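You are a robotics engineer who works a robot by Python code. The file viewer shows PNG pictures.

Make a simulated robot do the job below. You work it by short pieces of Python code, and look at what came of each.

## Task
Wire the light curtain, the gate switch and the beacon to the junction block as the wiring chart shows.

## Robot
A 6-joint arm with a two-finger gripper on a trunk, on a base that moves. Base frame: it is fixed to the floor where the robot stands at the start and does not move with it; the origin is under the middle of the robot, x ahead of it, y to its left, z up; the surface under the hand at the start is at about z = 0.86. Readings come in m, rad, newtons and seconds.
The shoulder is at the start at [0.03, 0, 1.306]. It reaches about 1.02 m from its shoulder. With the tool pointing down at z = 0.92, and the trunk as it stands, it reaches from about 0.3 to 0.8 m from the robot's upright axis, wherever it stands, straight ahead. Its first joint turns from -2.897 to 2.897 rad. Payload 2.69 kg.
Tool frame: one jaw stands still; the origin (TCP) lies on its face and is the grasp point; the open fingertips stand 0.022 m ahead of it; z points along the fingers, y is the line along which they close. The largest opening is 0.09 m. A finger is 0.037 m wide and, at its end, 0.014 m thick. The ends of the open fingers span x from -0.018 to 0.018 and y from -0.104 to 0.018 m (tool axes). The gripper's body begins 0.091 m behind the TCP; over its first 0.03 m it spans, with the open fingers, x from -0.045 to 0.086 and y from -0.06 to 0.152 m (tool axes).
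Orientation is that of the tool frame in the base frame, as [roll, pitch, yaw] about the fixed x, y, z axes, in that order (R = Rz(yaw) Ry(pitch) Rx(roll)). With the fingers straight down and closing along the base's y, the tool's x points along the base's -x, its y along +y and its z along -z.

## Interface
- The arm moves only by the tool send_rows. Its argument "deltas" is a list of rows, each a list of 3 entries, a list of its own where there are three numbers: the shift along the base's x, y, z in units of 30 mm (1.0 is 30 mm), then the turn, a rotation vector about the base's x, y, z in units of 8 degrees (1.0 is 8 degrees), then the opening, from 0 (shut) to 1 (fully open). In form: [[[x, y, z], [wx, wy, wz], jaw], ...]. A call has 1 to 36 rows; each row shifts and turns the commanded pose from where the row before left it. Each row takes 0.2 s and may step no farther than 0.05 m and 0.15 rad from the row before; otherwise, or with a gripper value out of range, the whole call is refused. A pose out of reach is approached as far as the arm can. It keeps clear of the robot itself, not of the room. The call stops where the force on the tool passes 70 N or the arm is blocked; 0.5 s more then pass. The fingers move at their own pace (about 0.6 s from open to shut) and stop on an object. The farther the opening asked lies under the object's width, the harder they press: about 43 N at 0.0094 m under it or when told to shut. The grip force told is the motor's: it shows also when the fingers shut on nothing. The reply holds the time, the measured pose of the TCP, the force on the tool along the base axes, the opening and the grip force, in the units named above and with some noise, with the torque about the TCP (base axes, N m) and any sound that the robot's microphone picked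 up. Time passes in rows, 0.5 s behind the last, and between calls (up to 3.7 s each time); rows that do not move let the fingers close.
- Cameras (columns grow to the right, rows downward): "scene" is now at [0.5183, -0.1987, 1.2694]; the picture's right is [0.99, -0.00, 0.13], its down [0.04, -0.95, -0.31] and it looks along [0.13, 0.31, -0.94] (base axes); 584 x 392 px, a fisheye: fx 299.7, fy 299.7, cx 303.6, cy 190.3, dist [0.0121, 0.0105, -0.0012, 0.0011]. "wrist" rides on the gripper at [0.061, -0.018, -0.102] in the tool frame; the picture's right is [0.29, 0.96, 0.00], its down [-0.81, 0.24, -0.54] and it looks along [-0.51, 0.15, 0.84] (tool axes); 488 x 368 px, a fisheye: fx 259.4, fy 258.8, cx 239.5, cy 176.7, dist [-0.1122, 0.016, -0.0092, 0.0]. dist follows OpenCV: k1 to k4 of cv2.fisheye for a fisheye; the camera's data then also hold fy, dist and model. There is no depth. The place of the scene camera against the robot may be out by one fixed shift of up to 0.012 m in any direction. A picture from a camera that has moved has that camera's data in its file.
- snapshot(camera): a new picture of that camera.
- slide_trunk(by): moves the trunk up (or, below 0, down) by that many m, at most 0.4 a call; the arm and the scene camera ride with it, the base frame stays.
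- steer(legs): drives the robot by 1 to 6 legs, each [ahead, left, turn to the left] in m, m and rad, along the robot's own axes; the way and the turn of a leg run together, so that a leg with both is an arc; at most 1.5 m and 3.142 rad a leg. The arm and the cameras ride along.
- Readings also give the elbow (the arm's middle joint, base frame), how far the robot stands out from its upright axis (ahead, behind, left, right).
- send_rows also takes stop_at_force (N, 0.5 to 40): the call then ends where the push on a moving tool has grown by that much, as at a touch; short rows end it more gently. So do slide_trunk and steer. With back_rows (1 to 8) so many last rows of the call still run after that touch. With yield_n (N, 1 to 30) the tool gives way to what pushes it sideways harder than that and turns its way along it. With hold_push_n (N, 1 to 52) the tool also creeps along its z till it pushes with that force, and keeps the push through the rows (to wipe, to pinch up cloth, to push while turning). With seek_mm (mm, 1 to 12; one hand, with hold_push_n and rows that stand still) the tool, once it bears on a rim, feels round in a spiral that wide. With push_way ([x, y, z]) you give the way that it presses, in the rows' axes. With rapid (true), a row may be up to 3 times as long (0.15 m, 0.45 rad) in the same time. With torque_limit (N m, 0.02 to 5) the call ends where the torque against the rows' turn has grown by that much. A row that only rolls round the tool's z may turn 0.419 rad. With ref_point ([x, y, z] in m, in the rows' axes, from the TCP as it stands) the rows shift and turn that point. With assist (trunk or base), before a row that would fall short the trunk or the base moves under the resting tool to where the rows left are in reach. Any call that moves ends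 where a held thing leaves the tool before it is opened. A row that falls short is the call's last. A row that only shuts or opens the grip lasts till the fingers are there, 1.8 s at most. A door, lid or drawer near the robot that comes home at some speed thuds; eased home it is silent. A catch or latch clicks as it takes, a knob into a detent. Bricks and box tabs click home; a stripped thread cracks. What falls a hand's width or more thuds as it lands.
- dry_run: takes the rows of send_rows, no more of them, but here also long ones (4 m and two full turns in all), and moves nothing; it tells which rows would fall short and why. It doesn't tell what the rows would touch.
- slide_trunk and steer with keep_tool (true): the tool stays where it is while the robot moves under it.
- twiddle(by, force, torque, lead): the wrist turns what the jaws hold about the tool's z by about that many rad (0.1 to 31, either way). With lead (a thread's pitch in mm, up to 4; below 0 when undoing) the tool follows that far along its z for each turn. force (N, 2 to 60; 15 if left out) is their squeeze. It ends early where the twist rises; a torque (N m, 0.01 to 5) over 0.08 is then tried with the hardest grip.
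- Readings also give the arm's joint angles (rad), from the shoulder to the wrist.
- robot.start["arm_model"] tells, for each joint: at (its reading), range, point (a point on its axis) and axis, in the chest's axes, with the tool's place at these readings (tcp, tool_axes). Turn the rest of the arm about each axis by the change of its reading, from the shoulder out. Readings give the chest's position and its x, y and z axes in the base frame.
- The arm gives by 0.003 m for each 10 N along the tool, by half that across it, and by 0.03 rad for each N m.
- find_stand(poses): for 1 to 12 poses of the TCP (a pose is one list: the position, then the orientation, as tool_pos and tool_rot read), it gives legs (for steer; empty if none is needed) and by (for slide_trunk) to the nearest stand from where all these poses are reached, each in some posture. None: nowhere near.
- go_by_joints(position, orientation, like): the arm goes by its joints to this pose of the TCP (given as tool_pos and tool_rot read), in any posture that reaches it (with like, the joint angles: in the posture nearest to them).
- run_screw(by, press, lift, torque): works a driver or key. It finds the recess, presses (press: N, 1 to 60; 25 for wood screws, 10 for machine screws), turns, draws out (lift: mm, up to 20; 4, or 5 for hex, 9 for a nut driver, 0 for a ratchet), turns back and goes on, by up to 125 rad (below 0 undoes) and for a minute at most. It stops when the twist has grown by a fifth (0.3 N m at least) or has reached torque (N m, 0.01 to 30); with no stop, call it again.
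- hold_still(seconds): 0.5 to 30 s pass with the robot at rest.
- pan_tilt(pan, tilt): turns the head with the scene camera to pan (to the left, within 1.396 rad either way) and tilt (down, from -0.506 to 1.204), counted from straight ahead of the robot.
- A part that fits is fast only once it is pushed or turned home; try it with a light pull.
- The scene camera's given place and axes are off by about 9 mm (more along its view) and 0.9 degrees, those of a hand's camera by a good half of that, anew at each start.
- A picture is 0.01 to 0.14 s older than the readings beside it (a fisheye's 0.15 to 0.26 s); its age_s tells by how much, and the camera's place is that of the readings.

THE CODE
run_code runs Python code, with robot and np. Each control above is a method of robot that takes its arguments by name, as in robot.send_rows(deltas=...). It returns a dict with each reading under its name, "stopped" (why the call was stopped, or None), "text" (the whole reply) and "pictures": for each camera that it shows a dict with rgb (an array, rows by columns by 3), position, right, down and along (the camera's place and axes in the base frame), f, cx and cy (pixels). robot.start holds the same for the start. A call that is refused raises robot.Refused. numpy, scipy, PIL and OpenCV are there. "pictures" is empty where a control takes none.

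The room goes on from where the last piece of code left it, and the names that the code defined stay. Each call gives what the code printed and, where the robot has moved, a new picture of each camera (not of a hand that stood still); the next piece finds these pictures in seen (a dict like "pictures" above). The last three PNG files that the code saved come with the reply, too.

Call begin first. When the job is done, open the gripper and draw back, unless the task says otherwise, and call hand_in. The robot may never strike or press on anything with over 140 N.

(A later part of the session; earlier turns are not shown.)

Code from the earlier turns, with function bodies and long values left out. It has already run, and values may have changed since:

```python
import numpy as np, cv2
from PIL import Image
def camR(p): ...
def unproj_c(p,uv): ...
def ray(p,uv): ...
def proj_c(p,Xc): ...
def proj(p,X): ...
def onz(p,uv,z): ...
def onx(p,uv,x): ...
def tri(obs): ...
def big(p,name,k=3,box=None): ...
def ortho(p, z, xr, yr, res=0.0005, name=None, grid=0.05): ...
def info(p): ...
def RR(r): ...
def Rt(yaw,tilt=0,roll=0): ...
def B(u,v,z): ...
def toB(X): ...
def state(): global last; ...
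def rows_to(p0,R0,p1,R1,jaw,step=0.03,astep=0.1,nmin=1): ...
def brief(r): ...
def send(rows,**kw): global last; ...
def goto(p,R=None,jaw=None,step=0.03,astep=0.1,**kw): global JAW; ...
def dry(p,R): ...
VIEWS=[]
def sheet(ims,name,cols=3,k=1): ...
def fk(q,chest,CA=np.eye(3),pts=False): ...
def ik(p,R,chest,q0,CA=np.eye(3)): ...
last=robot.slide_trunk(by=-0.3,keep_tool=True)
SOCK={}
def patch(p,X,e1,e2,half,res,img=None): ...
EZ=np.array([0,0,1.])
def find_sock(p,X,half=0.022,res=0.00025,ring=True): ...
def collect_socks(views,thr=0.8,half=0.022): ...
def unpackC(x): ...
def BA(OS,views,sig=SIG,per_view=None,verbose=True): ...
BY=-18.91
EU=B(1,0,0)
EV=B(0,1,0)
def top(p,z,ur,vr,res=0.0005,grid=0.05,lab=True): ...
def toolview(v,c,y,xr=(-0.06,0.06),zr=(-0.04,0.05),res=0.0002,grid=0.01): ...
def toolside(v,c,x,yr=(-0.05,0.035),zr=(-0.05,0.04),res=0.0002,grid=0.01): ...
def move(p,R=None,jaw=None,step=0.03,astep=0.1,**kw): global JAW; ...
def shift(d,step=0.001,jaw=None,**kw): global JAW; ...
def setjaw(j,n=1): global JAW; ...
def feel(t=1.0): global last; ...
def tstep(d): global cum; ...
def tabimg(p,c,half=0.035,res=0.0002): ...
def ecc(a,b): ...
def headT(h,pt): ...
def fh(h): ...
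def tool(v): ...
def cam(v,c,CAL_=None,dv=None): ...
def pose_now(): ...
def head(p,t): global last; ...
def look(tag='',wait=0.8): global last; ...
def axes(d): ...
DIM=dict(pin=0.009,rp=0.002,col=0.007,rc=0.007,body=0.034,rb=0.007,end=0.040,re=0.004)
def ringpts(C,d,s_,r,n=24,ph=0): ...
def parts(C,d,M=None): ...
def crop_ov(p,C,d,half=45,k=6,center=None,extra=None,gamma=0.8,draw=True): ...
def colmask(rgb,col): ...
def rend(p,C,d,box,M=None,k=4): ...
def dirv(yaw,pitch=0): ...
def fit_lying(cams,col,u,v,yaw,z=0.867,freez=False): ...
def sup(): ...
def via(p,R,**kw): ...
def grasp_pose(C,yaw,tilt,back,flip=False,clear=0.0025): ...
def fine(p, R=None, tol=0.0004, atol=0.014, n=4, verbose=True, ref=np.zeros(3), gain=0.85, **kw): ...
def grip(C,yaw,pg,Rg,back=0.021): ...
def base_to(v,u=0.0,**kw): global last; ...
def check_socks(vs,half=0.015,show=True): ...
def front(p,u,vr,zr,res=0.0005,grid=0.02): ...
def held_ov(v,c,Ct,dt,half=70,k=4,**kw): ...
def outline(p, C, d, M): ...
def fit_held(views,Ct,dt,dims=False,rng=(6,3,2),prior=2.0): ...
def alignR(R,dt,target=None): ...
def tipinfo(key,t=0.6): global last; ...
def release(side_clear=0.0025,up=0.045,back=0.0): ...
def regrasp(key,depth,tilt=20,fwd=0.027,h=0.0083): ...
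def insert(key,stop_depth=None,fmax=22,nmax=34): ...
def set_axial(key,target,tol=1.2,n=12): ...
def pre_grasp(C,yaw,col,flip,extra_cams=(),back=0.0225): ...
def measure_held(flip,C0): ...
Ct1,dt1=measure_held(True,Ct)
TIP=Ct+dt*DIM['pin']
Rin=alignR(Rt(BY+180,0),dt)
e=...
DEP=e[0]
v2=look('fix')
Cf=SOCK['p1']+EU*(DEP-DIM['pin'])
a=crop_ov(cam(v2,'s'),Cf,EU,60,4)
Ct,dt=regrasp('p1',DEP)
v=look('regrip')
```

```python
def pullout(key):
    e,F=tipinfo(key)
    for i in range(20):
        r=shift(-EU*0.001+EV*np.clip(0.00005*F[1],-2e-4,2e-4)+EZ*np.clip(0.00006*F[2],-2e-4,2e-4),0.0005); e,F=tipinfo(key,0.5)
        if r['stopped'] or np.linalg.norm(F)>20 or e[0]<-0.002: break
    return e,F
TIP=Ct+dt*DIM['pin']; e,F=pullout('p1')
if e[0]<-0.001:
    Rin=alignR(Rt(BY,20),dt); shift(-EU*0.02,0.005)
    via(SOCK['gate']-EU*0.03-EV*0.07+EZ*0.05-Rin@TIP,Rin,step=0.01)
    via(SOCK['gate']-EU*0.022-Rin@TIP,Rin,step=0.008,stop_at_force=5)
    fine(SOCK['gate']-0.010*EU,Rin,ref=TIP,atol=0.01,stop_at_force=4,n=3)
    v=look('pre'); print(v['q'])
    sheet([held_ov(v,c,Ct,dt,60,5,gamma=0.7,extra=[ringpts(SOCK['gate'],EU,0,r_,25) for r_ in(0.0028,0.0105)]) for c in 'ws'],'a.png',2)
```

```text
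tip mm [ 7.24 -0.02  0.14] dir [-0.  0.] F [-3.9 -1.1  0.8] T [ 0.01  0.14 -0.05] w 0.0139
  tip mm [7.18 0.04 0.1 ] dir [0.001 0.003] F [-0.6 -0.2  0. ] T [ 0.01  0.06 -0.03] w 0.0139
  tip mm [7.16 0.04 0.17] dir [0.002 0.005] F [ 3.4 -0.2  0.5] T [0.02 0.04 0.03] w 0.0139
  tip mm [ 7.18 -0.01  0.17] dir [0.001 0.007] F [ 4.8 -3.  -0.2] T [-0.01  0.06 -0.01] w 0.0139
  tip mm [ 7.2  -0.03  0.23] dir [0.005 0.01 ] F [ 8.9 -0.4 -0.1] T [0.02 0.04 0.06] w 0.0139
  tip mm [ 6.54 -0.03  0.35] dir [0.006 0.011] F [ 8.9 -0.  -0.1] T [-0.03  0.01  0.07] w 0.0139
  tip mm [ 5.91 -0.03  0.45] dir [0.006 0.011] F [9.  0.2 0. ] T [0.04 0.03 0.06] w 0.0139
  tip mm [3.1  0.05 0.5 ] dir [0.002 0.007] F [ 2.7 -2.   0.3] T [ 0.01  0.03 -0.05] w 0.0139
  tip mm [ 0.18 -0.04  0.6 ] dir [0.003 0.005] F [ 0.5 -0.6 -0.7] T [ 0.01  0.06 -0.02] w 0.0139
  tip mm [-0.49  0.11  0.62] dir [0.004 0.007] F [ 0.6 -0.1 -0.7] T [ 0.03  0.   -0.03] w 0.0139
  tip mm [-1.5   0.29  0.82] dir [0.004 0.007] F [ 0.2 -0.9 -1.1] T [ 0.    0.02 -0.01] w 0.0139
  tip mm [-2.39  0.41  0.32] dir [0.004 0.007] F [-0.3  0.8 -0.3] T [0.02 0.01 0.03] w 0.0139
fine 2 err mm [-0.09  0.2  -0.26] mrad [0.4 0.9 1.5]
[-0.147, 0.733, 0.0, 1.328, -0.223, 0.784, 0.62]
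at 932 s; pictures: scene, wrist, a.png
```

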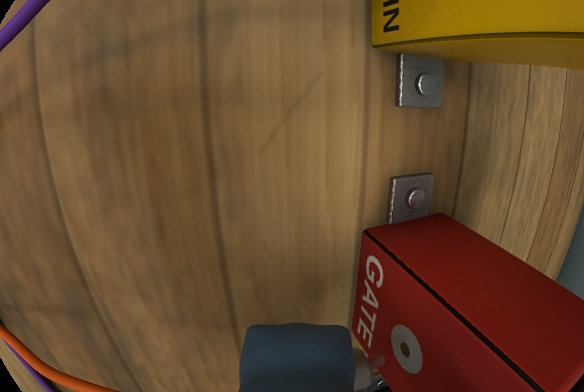

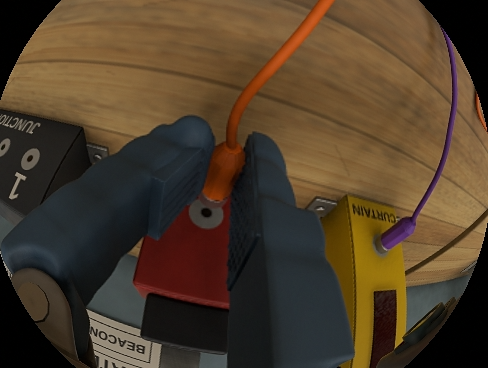

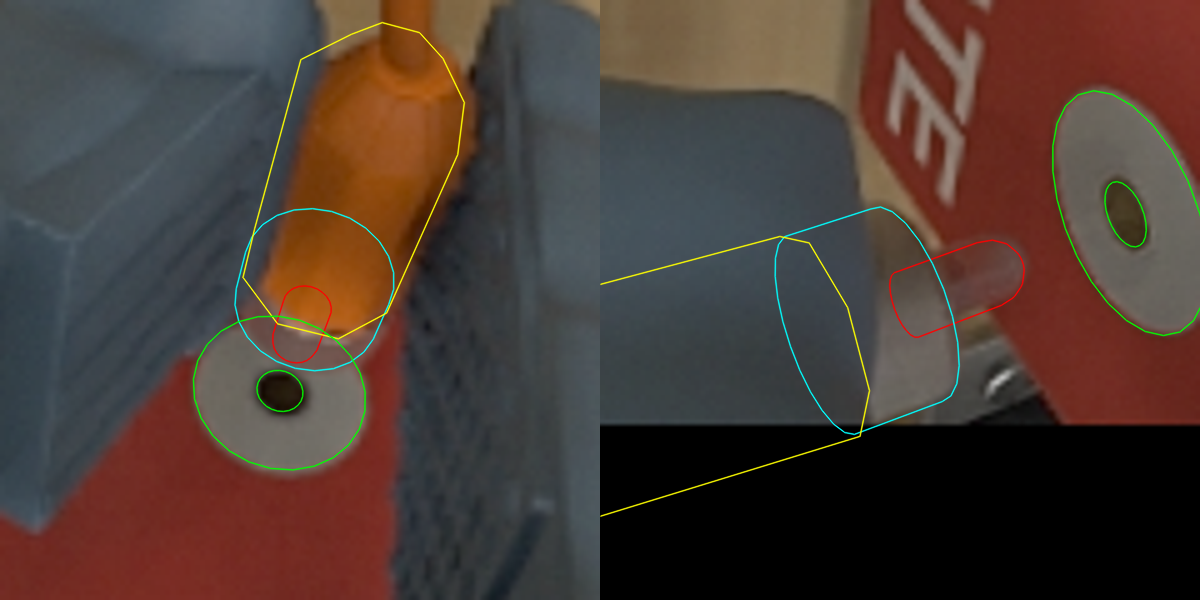

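```python
Ct=Ct+Rin.T@np.array([0,0,-0.0003]); TIP=Ct+dt*DIM['pin']
e,F=insert('gate',fmax=18)
v=look('ins'); sheet([held_ov(v,c,Ct,dt,60,5,gamma=0.7) for c in 'ws'],'a.png',2)
if e[0]>0.0088:
    set_axial('gate',3.5); e,F=set_axial('gate',-1.0)
    if e[0]>0.0088:
        release(up=0.035,back=0.025)
        via(B(0.58,0.40,1.0),Rt(BY,10)); via(B(0.48,0.44,1.05),Rt(BY,0)); head(0,0); v3=look('map'); head(0,0.35)
        Image.fromarray(top(cam(v3,'s'),0.864,(0.35,0.8),(0.25,0.75),0.0006)).save('b.png')
```

```text
fine 4 err mm [-0.53  0.86  0.35] mrad [0. 0. 0.]
  tip mm [-1.66 -0.86 -0.35] dir [-0.002  0.001] F [0.2 0.5 0.2] T [-0.02 -0.01  0.  ] w 0.0131
  tip mm [-1.8  -0.16  0.15] dir [-0.002  0.001] F [ 1.  -0.4 -0.7] T [ 0.03 -0.01 -0.02] w 0.0131
  tip mm [ 0.1  -0.09  0.31] dir [-0.     0.001] F [-1.   0.9  0. ] T [ 0.02 -0.    0.06] w 0.0131
  tip mm [ 0.72 -0.07  0.33] dir [-0.001 -0.001] F [-2.   0.5 -2.2] T [0.03 0.03 0.02] w 0.0131
  tip mm [ 1.21 -0.08  0.29] dir [-0.001  0.001] F [-1.4  0.4  0.5] T [-0.04 -0.03  0.02] w 0.0131
  tip mm [ 1.61 -0.07  0.3 ] dir [-0.001  0.001] F [-1.8  0.4  2.3] T [-0.03 -0.02 -0.01] w 0.0131
  tip mm [ 2.56 -0.06  0.26] dir [-0.002  0.001] F [-3.6 -0.1  1.1] T [-0.04 -0.01  0.  ] w 0.0131
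  tip mm [ 3.51 -0.05  0.34] dir [-0.004 -0.005] F [-5.5 -0.4  0.5] T [ 0.02  0.05 -0.05] w 0.0131
  tip mm [ 3.65 -0.02  0.24] dir [-0.004 -0.006] F [-6.8  0.   0.8] T [ 0.02  0.04 -0.03] w 0.0131
  tip mm [ 3.76 -0.09  0.24] dir [-0.004 -0.006] F [-6.8  0.1  1.9] T [-0.02  0.03 -0.04] w 0.0131
  tip mm [ 4.37 -0.12  0.28] dir [-0.002 -0.007] F [-7.9  1.   1.3] T [0.01 0.06 0.01] w 0.0131
  tip mm [ 5.05 -0.11  0.23] dir [-0.005 -0.008] F [-9.6 -0.2  2. ] T [-0.04  0.03 -0.09] w 0.0131
  tip mm [ 5.39 -0.12  0.24] dir [-0.006 -0.008] F [-10.3  -0.5   2.2] T [-0.03  0.03 -0.05] w 0.0131
  tip mm [ 7.99 -0.11  0.24] dir [-0.005 -0.009] F [-9.2 -1.   0.1] T [-0.02  0.06 -0.06] w 0.0131
  tip mm [ 8.01 -0.1   0.25] dir [-0.005 -0.009] F [-8.6  0.4  0.3] T [ 0.    0.05 -0.04] w 0.0131
  tip mm [ 8.06 -0.2   0.28] dir [-0.002 -0.009] F [-8.3  1.9 -0.7] T [-0.04  0.07 -0.02] w 0.0131
  >> heard: snap
  tip mm [ 9.45 -0.23  0.25] dir [-0.002 -0.009] F [-8.3  2.4  0.4] T [0.01 0.07 0.  ] w 0.0131
  tip mm [ 9.46 -0.23  0.2 ] dir [-0.005 -0.01 ] F [-12.5  -0.6   0.7] T [-0.01  0.08 -0.03] w 0.0131
  tip mm [ 9.5  -0.25  0.19] dir [-0.005 -0.011] F [-15.1  -0.5   1.8] T [-0.04  0.05 -0.13] w 0.0131
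  tip mm [ 9.47 -0.17  0.21] dir [-0.005 -0.011] F [-15.9  -1.1   1.2] T [-0.01  0.1  -0.08] w 0.0131
  tip mm [ 9.54 -0.16  0.18] dir [-0.006 -0.013] F [-19.1  -1.    0.5] T [-0.07  0.09 -0.07] w 0.0131
  tip mm [ 9.54 -0.17  0.2 ] dir [-0.006 -0.013] F [-18.   -0.6   1. ] T [-0.02  0.11 -0.11] w 0.0131
  tip mm [ 9.57 -0.25  0.2 ] dir [-0.003 -0.01 ] F [-13.    1.3   0. ] T [-0.07  0.04 -0.04] w 0.0131
  tip mm [ 9.51 -0.18  0.2 ] dir [-0.002 -0.007] F [-6.8  0.4  0.1] T [ 0.01  0.06 -0.03] w 0.0131
  tip mm [ 9.58 -0.24  0.16] dir [-0.001 -0.004] F [-0.   0.9 -1.1] T [-0.02  0.    0.04] w 0.0131
  tip mm [ 9.59 -0.24  0.27] dir [-0.001 -0.005] F [ 0.5  1.6 -2.1] T [0.02 0.01 0.07] w 0.0131
  tip mm [ 9.53 -0.26  0.29] dir [-0.001 -0.001] F [2.7 0.7 0.3] T [-0.02 -0.05  0.06] w 0.0131
  tip mm [ 9.53 -0.27  0.2 ] dir [-0.001 -0.001] F [ 3.4  0.5 -0.2] T [ 0.   -0.04  0.05] w 0.0131
  tip mm [ 9.53 -0.3   0.19] dir [-0.001 -0.002] F [0.9 1.5 1.6] T [-0.01 -0.03  0.06] w 0.0131
  tip mm [ 9.52 -0.28  0.22] dir [ 0.001 -0.004] F [ 1.9  2.1 -1.7] T [0.01 0.01 0.11] w 0.0131
  tip mm [ 9.56 -0.24  0.21] dir [-0.002 -0.006] F [-2.6  0.7 -1. ] T [-0.02  0.05  0.  ] w 0.0131
  tip mm [ 9.54 -0.25  0.25] dir [-0.002 -0.005] F [ 0.2  0.5 -1.2] T [-0.    0.04  0.05] w 0.0131
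  B [0.7028 0.3863 0.9151] F(uvz) [ 0.4  1.7 -1. ] T [0.02, 0.01, -0.01] w 0.023 ff 0.0
at 993 s; pictures: scene, wrist, a.png, b.png
```

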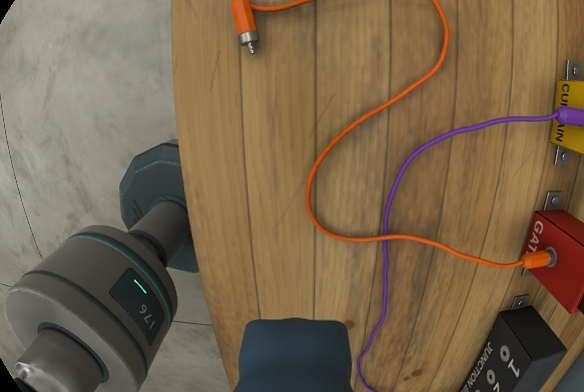

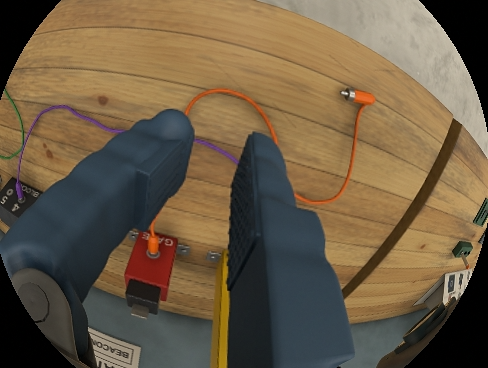

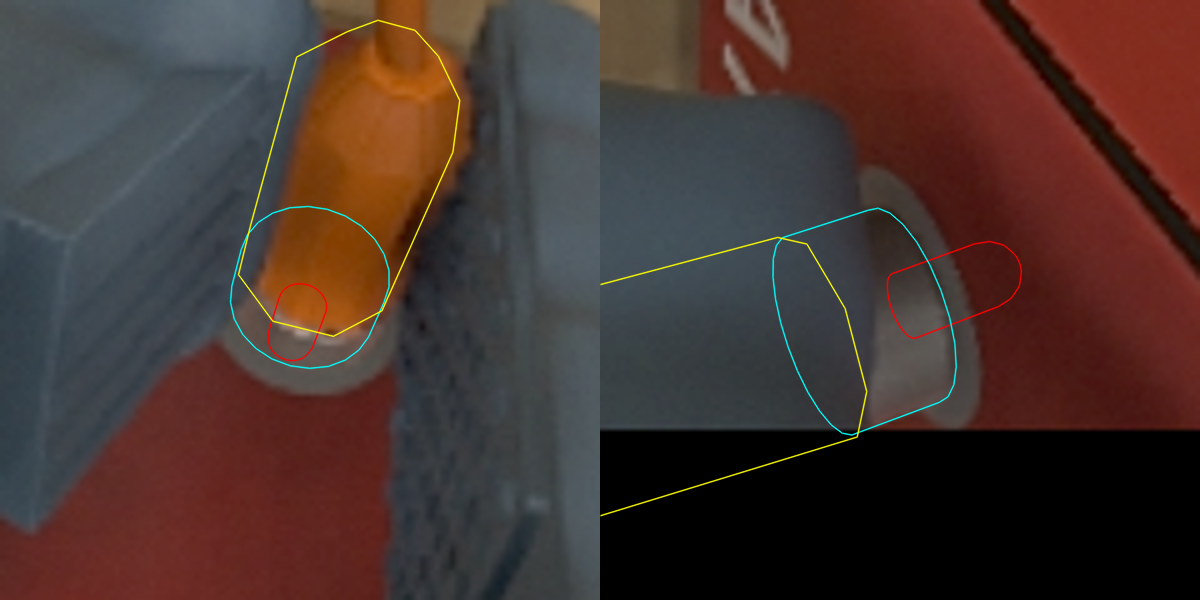

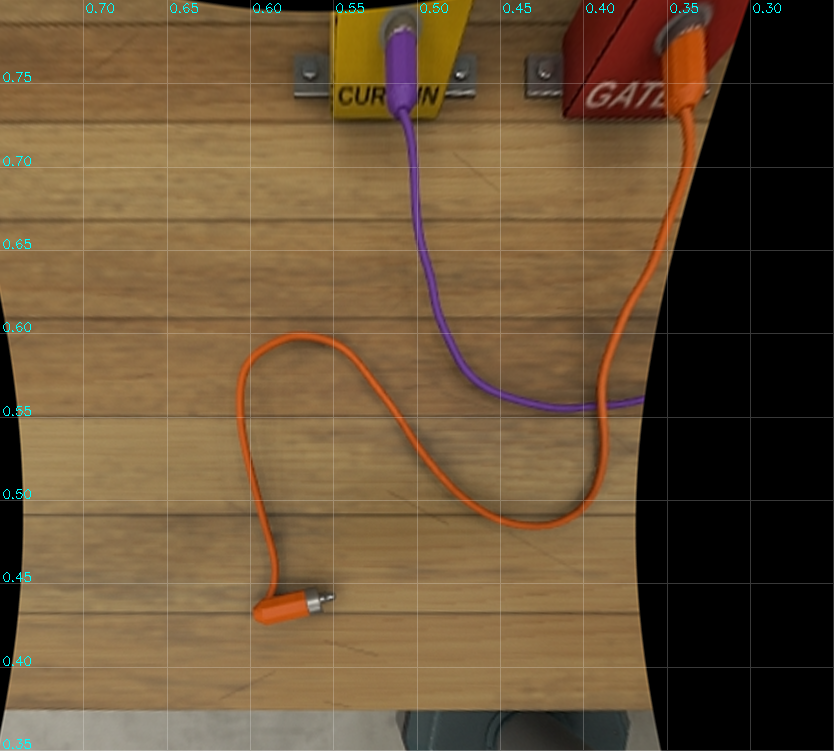

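```python
via(B(0.44,0.50,0.95),Rt(BY,0)); head(0,0.2); va=look('plug')
via(B(0.40,0.58,0.95),Rt(BY-80,0)); vb=look('plug'); head(0,0.35)
O2,y2,p2=fit_lying([cam(va,'s'),cam(vb,'s')],'orange',0.44,0.56,-80,z=0.868,freez=True)
sheet([crop_ov(cam(x,c),O2,dirv(y2,p2),90,3) for x,c in((va,'s'),(vb,'s'),(vb,'w'))],'a.png',3)
```

```text
collar [0.4415 0.5591 0.8678] yaw -77.1 pitch 2.2 cost 356.9
at 1001 s; pictures: scene, wrist, a.png
```

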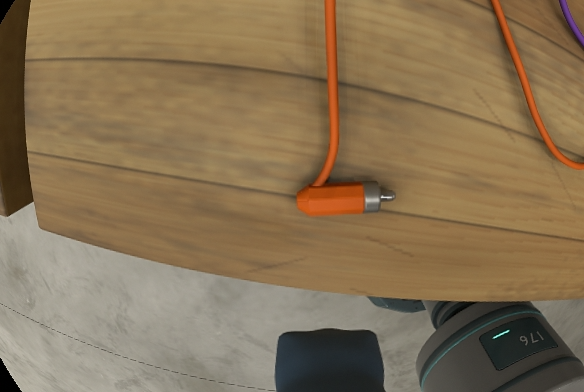

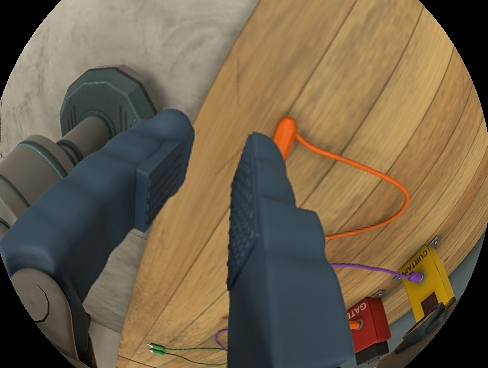

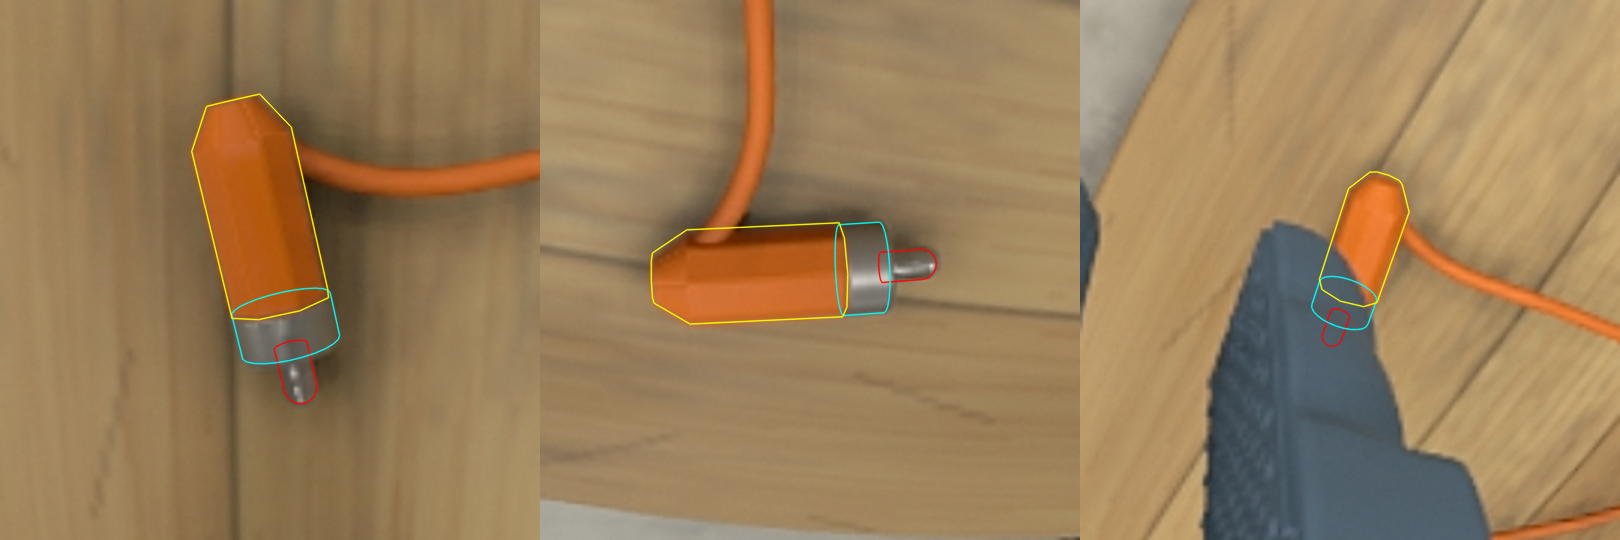

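```python
O2=B(0.4415,0.5591,0.868)
pg,Rg=grasp_pose(O2,y2,0,-0.001)
via(pg+[0,0,0.05],Rg,jaw=0.28); fine(pg+[0,0,0.015],Rg,atol=0.01,n=3)
fine(pg+[0,0,0.004],None,stop_at_force=4,n=2)
r=shift([0,0,-0.0065],0.0005,stop_at_force=3); p,R=feel()
v=look('pre'); sheet([crop_ov(cam(v,c),O2,dirv(y2),80,4) for c in 'sw'],'a.png',2)
```

```text
fine 3 err mm [-0.08 -0.12 -0.32] mrad [-3.1  2.1  2.6]
fine 2 err mm [ 0.52 -0.02  0.68] mrad [0. 0. 0.]
STOPPED: stopped in row 12: the force on the tool changed by as much as was asked; the commanded pose now lies on the row's line, as far along as the tool got
  B [0.4518 0.5596 0.8822] F(uvz) [0.9 0.4 0.6] T [-0.03, -0.02, 0.01] w 0.0254 ff 0.1
at 1015 s; pictures: scene, wrist, a.png
```

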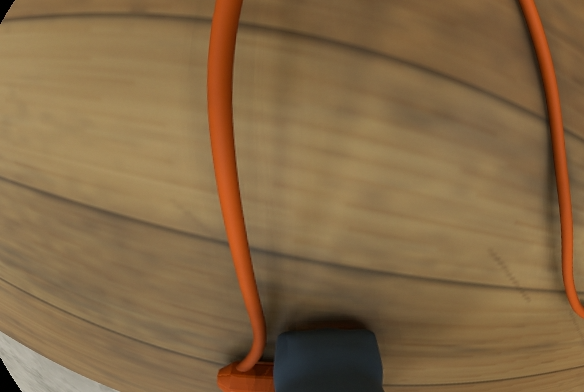

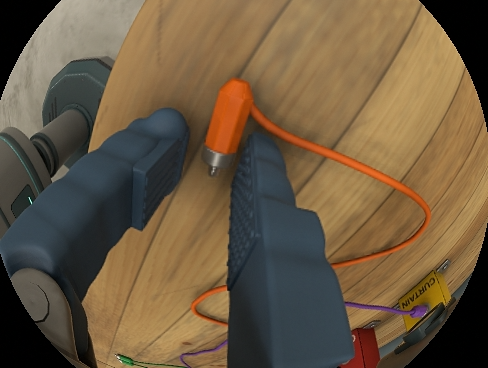

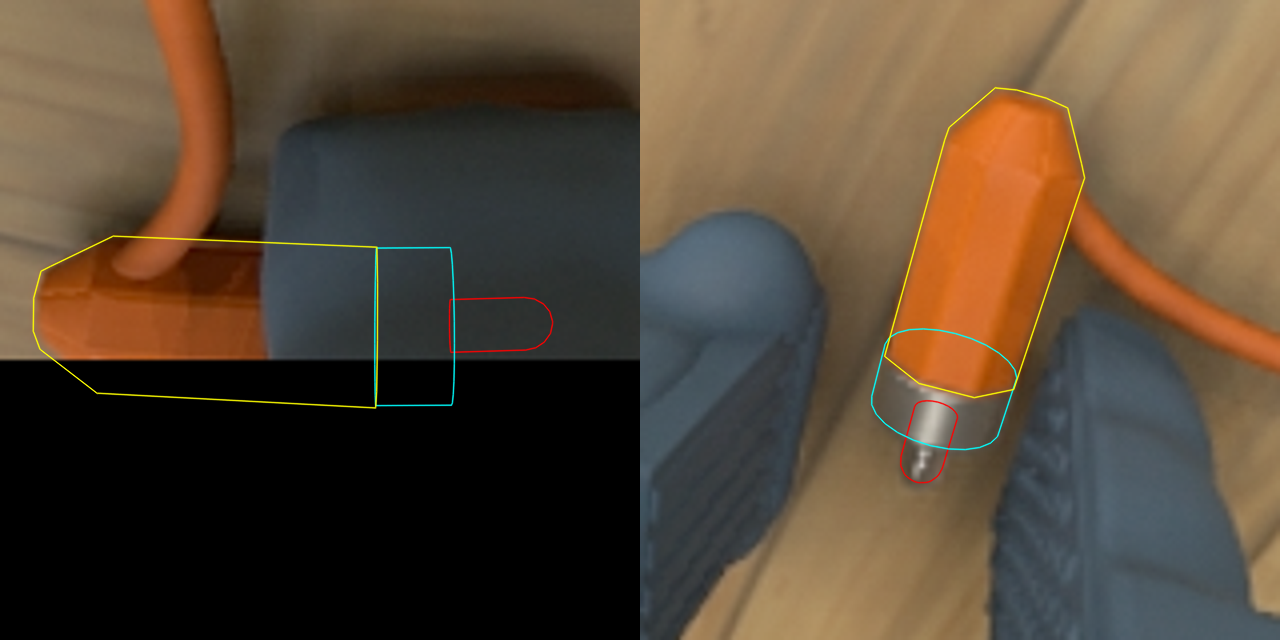

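```python
shift(-Rg[:,1]*0.0022,0.001)
for j in (0.19,0.14,0.11):
    setjaw(j); feel(0.5)
shift([0,0,0.002],0.001); feel(0.5)
r=via(B(0.438,0.48,0.8845),Rt(BY-100,0),step=0.005,astep=0.03,stop_at_force=5); feel(0.5)
v1=look('drag')
if not r['stopped']:
    r=via(B(0.44,0.30,0.8845),Rt(BY-92,0),step=0.005,astep=0.03,stop_at_force=5); feel(0.5)
v=look('drag'); sheet([v1['w']['rgb'],v['w']['rgb']],'a.png',2,1.6)
```

```text
B [0.4496 0.5597 0.8821] F(uvz) [0.  0.2 0.7] T [0.01, -0.04, -0.01] w 0.0172 ff 0.1
  B [0.4496 0.5597 0.8823] F(uvz) [ 0.7 -0.3  2.5] T [0.02, -0.01, -0.01] w 0.0131 ff 4.1
  B [0.4494 0.5596 0.8822] F(uvz) [-0.1 -0.4  2.3] T [0.02, 0.0, 0.02] w 0.0126 ff 10.4
  B [0.4493 0.5596 0.8826] F(uvz) [-0.7 -0.1 -0.1] T [0.01, 0.01, 0.03] w 0.0126 ff 10.1
  B [0.439  0.4802 0.8859] F(uvz) [ 0.1  0.8 -0.2] T [0.02, 0.01, 0.0] w 0.0126 ff 10.3
  B [0.437  0.3002 0.8862] F(uvz) [-0.9 -0.3 -0.5] T [-0.01, 0.02, 0.0] w 0.0126 ff 10.3
at 1036 s; pictures: scene, wrist, a.png
```

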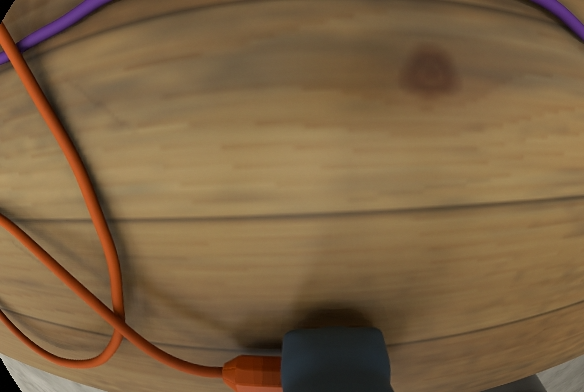

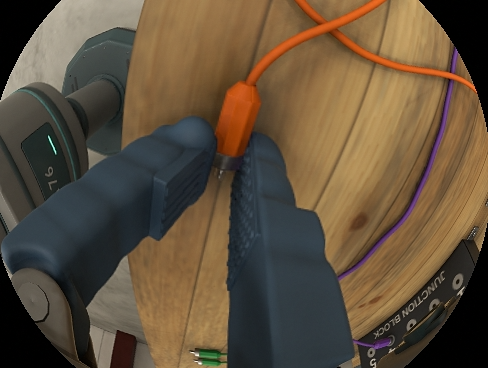

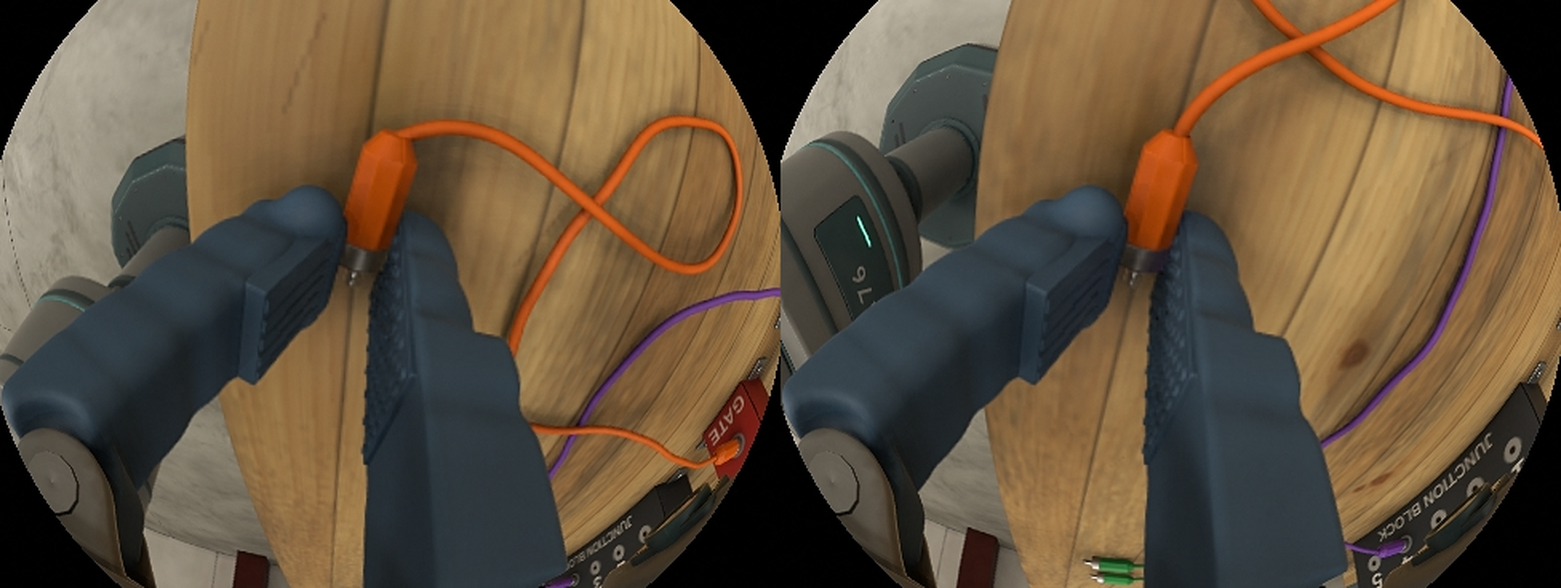

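```python
shift([0,0,-0.0045],0.0005,stop_at_force=3)
p,R=pose_now()
for j in (0.15,0.2,0.28): setjaw(j)
shift(R[:,1]*0.002+[0,0,0.0005],0.001); shift([0,0,0.04],0.005); v1=look('placed')
via(B(0.46,0.28,1.06),Rt(BY-10,0)); head(0,0.0); v3=look('map'); head(0,0.35)
Image.fromarray(top(cam(v3,'s'),0.864,(0.33,0.8),(0.15,0.7),0.0006)).save('b.png')
```

```text
STOPPED: stopped in row 9: the force on the tool changed by as much as was asked; the commanded pose now lies on the row's line, as far along as the tool got
at 1051 s; pictures: scene, wrist, b.png
```

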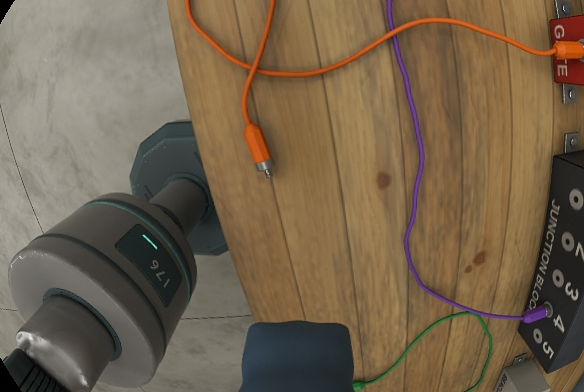

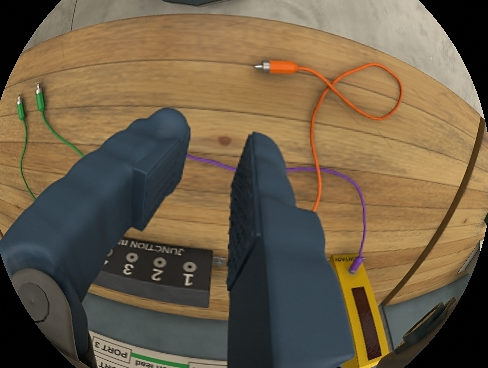

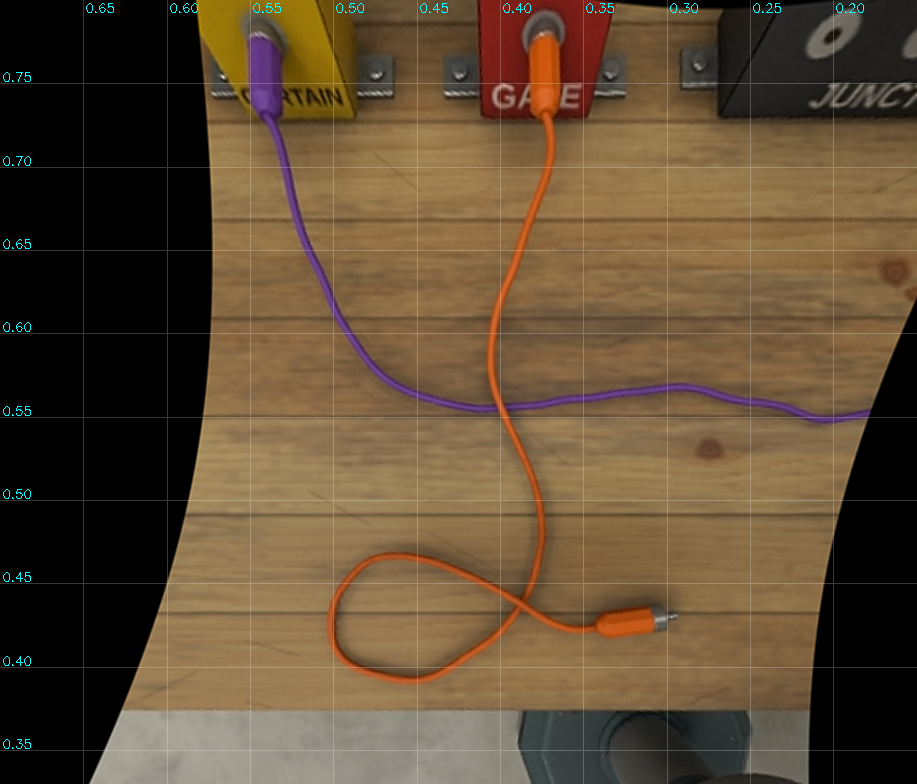

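```python
O2,y2,_=fit_lying([cam(v3,'s'),cam(v1,'w')],'orange',0.429,0.301,-85,z=0.868)
O2,y2=pre_grasp(O2,y2,'orange',False,[cam(v3,'s')])
pg,Rg=grasp_pose(O2,y2,0,0.0215)
Ct,dt=grip(O2,y2,pg,Rg)
shift([0,0,0.004],0.001); feel()
if last['grip_width']>0.010:
    shift([0,0,0.03],0.004); feel(0.5)
    via(B(0.45,0.25,1.0),Rt(BY-70,0),step=0.01,astep=0.06)
    via(B(0.47,0.17,1.17),Rt(BY-50,0),step=0.012,astep=0.06); feel(0.5)
    v=look('carry'); big(v['w'],'b.png',2)
```

```text
collar [0.4309 0.3051 0.868 ] yaw -82.0 pitch 0 cost 94.8
fine 3 err mm [ 0.23 -0.48  0.2 ] mrad [ 3.6 -6.2  2.7]
[-0.202, 0.363, 0.0, 1.967, 0.0, 0.815, 1.972]
collar [0.4308 0.3052 0.868 ] yaw -82.3 pitch 0 cost 178.7
fine 3 err mm [-0.39 -0.3   0.5 ] mrad [ 3.6 -6.2 -1.7]
STOPPED: stopped in row 10: the force on the tool changed by as much as was asked; the commanded pose now lies on the row's line, as far along as the tool got
  B [0.4384 0.3283 0.8822] F(uvz) [-0.2  0.3  1.5] T [0.03, 0.0, 0.0] w 0.025 ff 0.0
  B [0.436  0.3273 0.8822] F(uvz) [ 0.7 -0.5  0.3] T [0.02, 0.0, 0.01] w 0.025 ff 0.1
collar in tool [-0.0211 -0.0081  0.0143] dir [-1.     -0.0015  0.0025]
  B [0.4358 0.3278 0.8829] F(uvz) [ 0.4 -0.4 -0.3] T [-0.02, 0.0, 0.03] w 0.0165 ff 0.1
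  B [0.4351 0.3276 0.8827] F(uvz) [-0.1 -0.9 -0.3] T [0.02, 0.03, -0.03] w 0.012 ff 0.3
  B [0.4358 0.3276 0.8827] F(uvz) [-0.5 -0.2  1.2] T [0.01, 0.04, 0.03] w 0.0101 ff 35.9
  B [0.4362 0.3278 0.8855] F(uvz) [-0.1  0.5  0.7] T [-0.01, -0.03, -0.02] w 0.0101 ff 35.5
  B [0.4348 0.3282 0.9164] F(uvz) [-0.2 -0.5 -0.6] T [0.0, 0.0, -0.02] w 0.0101 ff 35.4
  B [0.4699 0.1698 1.168 ] F(uvz) [ 0.2  0.3 -0.5] T [-0.02, -0.03, 0.0] w 0.0101 ff 35.0
at 1085 s; pictures: scene, wrist, a.png, b.png
```

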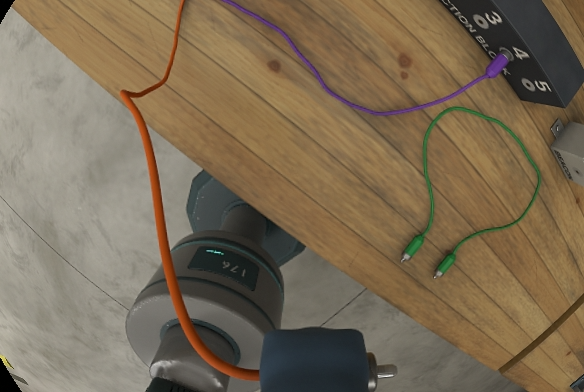

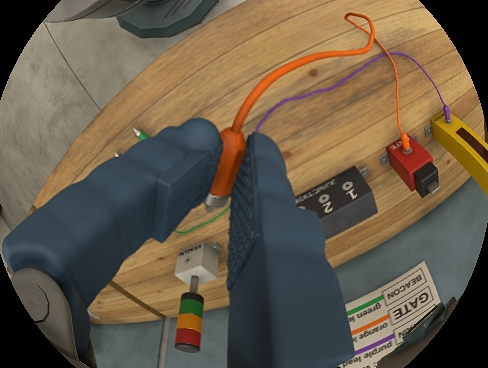

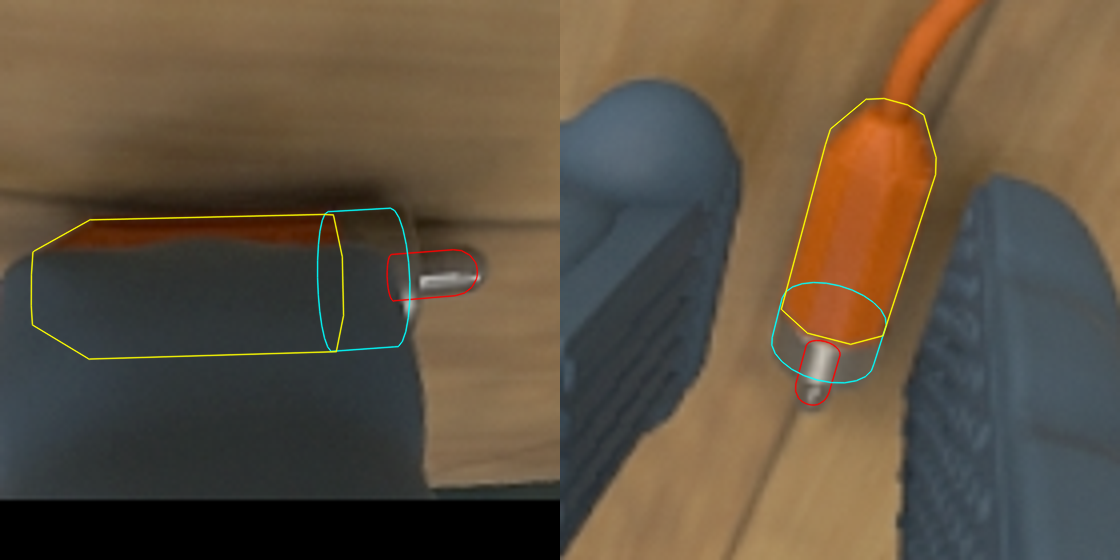

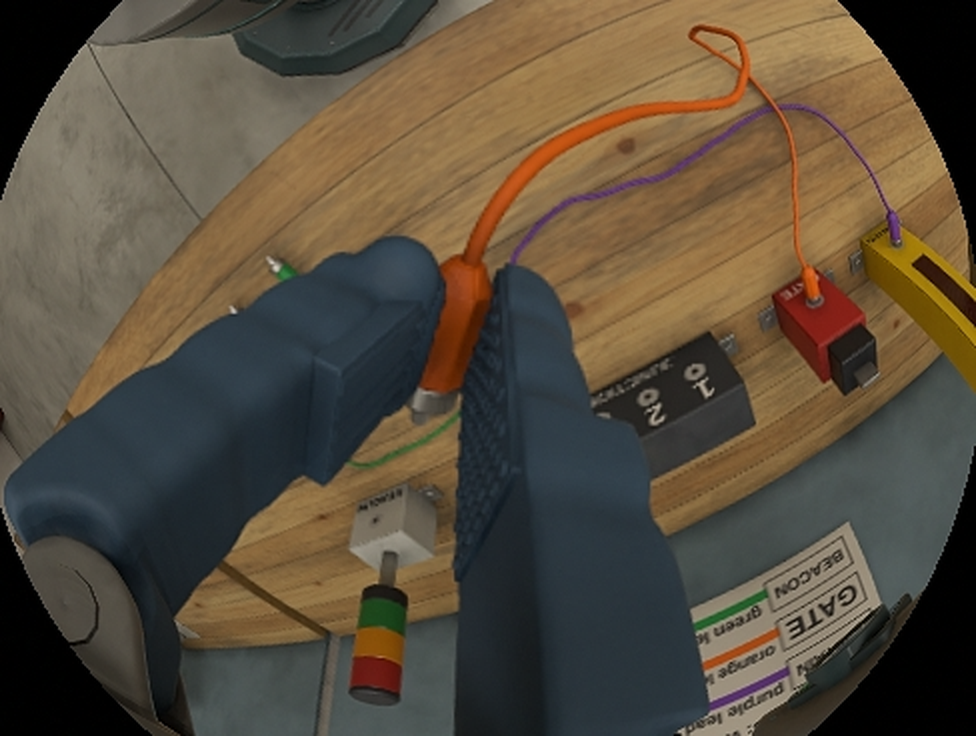

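```python
via(B(0.60,0.17,1.02),Rt(BY-20,0),step=0.012,astep=0.06)
via(B(0.62,0.235,0.925),Rt(BY,0),step=0.01,astep=0.06); feel(0.5)
Ct1,dt1=measure_held(False,Ct)
```

```text
B [0.6212 0.235  0.9259] F(uvz) [-0.7  0.4 -0.7] T [-0.01, -0.03, 0.03] w 0.0101 ff 34.6
n [20, 32, 37, 38] rms 0.29 collar [-22.34  -6.58  15.05] dir [-1.    -0.006 -0.012] tip [-31.98  -6.64  14.93] {'rp': np.float64(2.62), 'rc': np.float64(7.83), 'pin': np.float64(9.64)}
at 1100 s; pictures: scene, wrist, h.png
```

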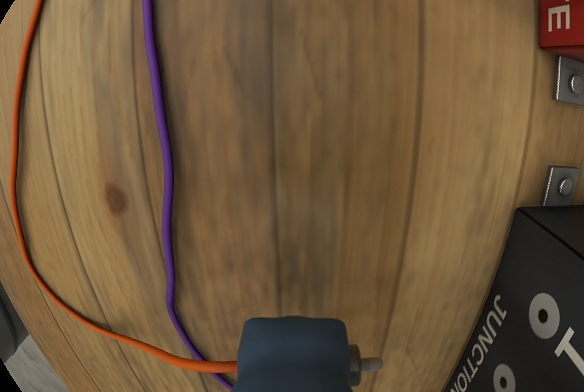

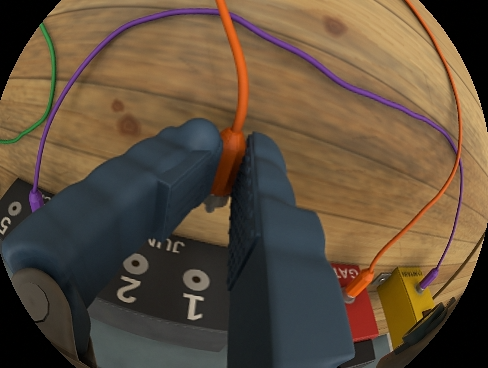

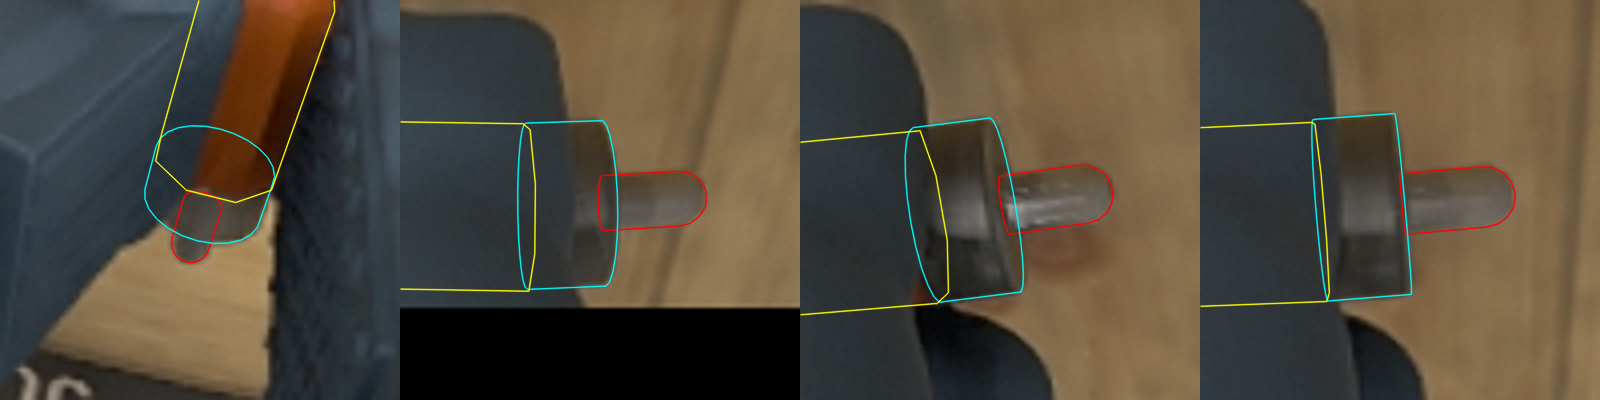

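```python
head(0.3,0.45)
Ct,dt=Ct1+np.array([0,0.0001,0.0002]),dt1; TIP=Ct+dt*DIM['pin']
Rin=alignR(Rt(BY,0),dt)
via(SOCK['p1']-EU*0.03-Rin@TIP,Rin,step=0.008)
via(SOCK['p1']-EU*0.012-Rin@TIP,Rin,step=0.003,stop_at_force=4)
fine(SOCK['p1']-0.007*EU,Rin,ref=TIP,atol=0.012,stop_at_force=4,n=3)
e,F=insert('p1',fmax=16)
v=look('ins'); big(v['w'],'a.png',2)
```

```text
fine 3 err mm [-0.39  0.38 -0.16] mrad [ 0.  -6.5 -3.3]
fine 1 err mm [0.19 0.1  0.04] mrad [0. 0. 0.]
  tip mm [-2.47 -0.13 -0.04] dir [ 0.003 -0.007] F [ 0.   0.  -0.3] T [-0.03  0.01 -0.03] w 0.0096
  tip mm [-1.03 -0.05  0.06] dir [ 0.003 -0.007] F [-0.3 -0.2 -0.4] T [-0.01 -0.   -0.04] w 0.0096
  tip mm [ 0.19 -0.03  0.3 ] dir [ 0.003 -0.007] F [-0.3  0.5 -1.1] T [-0.    0.01 -0.03] w 0.0096
  tip mm [ 1.11 -0.03  0.32] dir [ 0.002 -0.004] F [ 0.2 -0.3 -1.8] T [-0.    0.06 -0.03] w 0.0096
  tip mm [ 1.14 -0.02  0.31] dir [ 0.002 -0.001] F [-0.4  0.6  0.8] T [-0.02 -0.02 -0.04] w 0.0096
  tip mm [ 2.23 -0.03  0.31] dir [ 0.001 -0.004] F [-3.9 -0.8  0. ] T [ 0.03  0.02 -0.03] w 0.0096
  tip mm [ 2.23 -0.03  0.31] dir [ 0.001 -0.004] F [-3.2 -0.3 -0.9] T [-0.    0.06 -0.05] w 0.0096
  tip mm [3.35 0.01 0.28] dir [ 0.001 -0.005] F [-4.9 -0.3  0.6] T [-0.03  0.05 -0.05] w 0.0096
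  tip mm [3.34 0.   0.28] dir [ 0.001 -0.005] F [-4.9 -1.4  0. ] T [ 0.02  0.07 -0.05] w 0.0096
  tip mm [4.05 0.04 0.28] dir [ 0.    -0.005] F [-7.7 -1.7  2.7] T [-0.04  0.05 -0.08] w 0.0096
  tip mm [ 4.24 -0.05  0.32] dir [-0.    -0.007] F [-7.6 -1.2  0.3] T [-0.05  0.09 -0.08] w 0.0096
  tip mm [ 4.71 -0.02  0.34] dir [ 0.002 -0.008] F [-10.3   0.5  -0.1] T [-0.04  0.12 -0.05] w 0.0096
  tip mm [5.6  0.06 0.32] dir [-0.001 -0.009] F [-11.5  -1.    2.5] T [-0.04  0.1  -0.11] w 0.0096
  tip mm [5.59 0.04 0.33] dir [-0.002 -0.009] F [-12.2  -0.8   2.3] T [-0.04  0.14 -0.12] w 0.0096
  tip mm [7.16 0.03 0.27] dir [-0.    -0.009] F [-9.1 -1.6 -0.5] T [-0.06  0.12 -0.08] w 0.0096
  tip mm [ 7.56 -0.04  0.27] dir [ 0.002 -0.009] F [-8.1  1.4 -0.5] T [ 0.02  0.16 -0.04] w 0.0096
  tip mm [ 7.85 -0.05  0.26] dir [ 0.002 -0.009] F [-9.6  1.2  0.4] T [-0.01  0.15 -0.01] w 0.0096
  >> heard: snap
  tip mm [ 9.23 -0.01  0.28] dir [ 0.002 -0.009] F [-8.2  0.9  0. ] T [-0.02  0.11 -0.02] w 0.0096
  tip mm [ 9.55 -0.04  0.21] dir [-0.001 -0.012] F [-10.7  -1.4  -0.9] T [ 0.02  0.2  -0.12] w 0.0096
  tip mm [9.57 0.02 0.22] dir [-0.    -0.013] F [-17.5   0.4   0.8] T [-0.    0.19 -0.11] w 0.0096
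at 1138 s; pictures: scene, wrist, a.png
```

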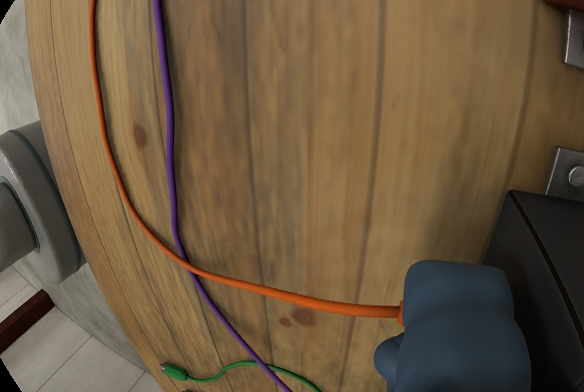

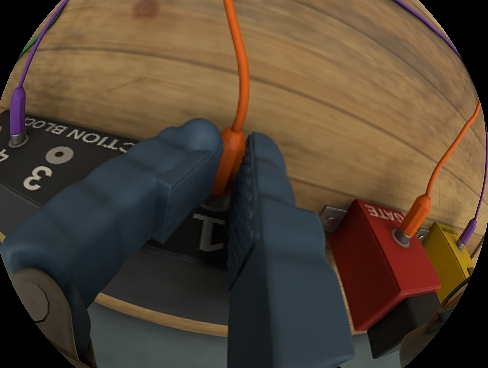

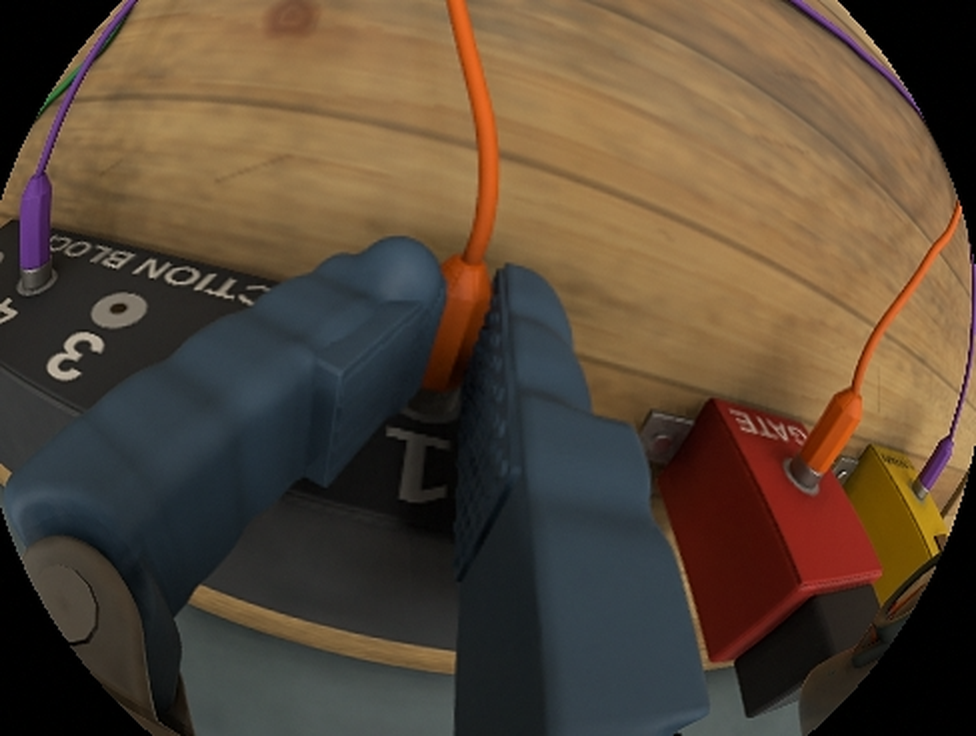

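```python
set_axial('p1',3.5); e,F=set_axial('p1',-1.0)
release(up=0.05,back=0.02)
via(B(0.58,0.15,1.05),Rt(BY,0)); 
via(B(0.52,-0.08,1.08),Rt(BY,0)); head(0,0); v2=look('map')
via(B(0.48,-0.16,1.0),Rt(BY,0)); v3=look('map'); head(0,0.35)
Image.fromarray(top(cam(v2,'s'),0.864,(0.35,0.8),(-0.25,0.35),0.0006)).save('a.png')
G1,yg1,_=fit_lying([cam(v3,'s'),cam(v2,'s')],'green',0.449,-0.030,-172,z=0.868)
G2,yg2,_=fit_lying([cam(v3,'s'),cam(v2,'s')],'green',0.463,-0.098,-172,z=0.868)
sheet([crop_ov(cam(v3,'s'),G1,dirv(yg1),60,4),crop_ov(cam(v3,'s'),G2,dirv(yg2),60,4)],'b.png',2)
```

```text
tip mm [9.56 0.   0.22] dir [-0.    -0.013] F [-18.1  -0.2   1.4] T [-0.    0.17 -0.14] w 0.0096
  tip mm [ 9.63 -0.02  0.22] dir [ 0.002 -0.007] F [-6.8  0.2 -0.7] T [-0.    0.04 -0.03] w 0.0096
  tip mm [9.58 0.03 0.33] dir [ 0.004 -0.005] F [-0.5  2.1 -4.4] T [0.06 0.08 0.04] w 0.0096
  tip mm [9.59 0.01 0.28] dir [ 0.003 -0.005] F [-0.8  0.2 -5.9] T [-0.01  0.1   0.05] w 0.0096
  tip mm [ 9.6  -0.07  0.33] dir [ 0.003 -0.001] F [ 3.4 -0.2 -3. ] T [0.03 0.02 0.  ] w 0.0096
  tip mm [ 9.62 -0.06  0.34] dir [ 0.003 -0.001] F [ 4.1  0.  -1.9] T [0.05 0.03 0.01] w 0.0096
  tip mm [9.61 0.04 0.34] dir [ 0.003 -0.003] F [-0.7  0.6 -0.8] T [ 0.02  0.05 -0.02] w 0.0096
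  B [0.7082 0.2404 0.9211] F(uvz) [-1.3  3.4 -2. ] T [0.04, 0.0, 0.06] w 0.023 ff 0.2
collar [ 0.4524 -0.0304  0.868 ] yaw -170.3 pitch 0 cost 68.7
collar [ 0.4642 -0.0991  0.868 ] yaw -170.1 pitch 0 cost 118.7
at 1163 s; pictures: scene, wrist, a.png, b.png
```

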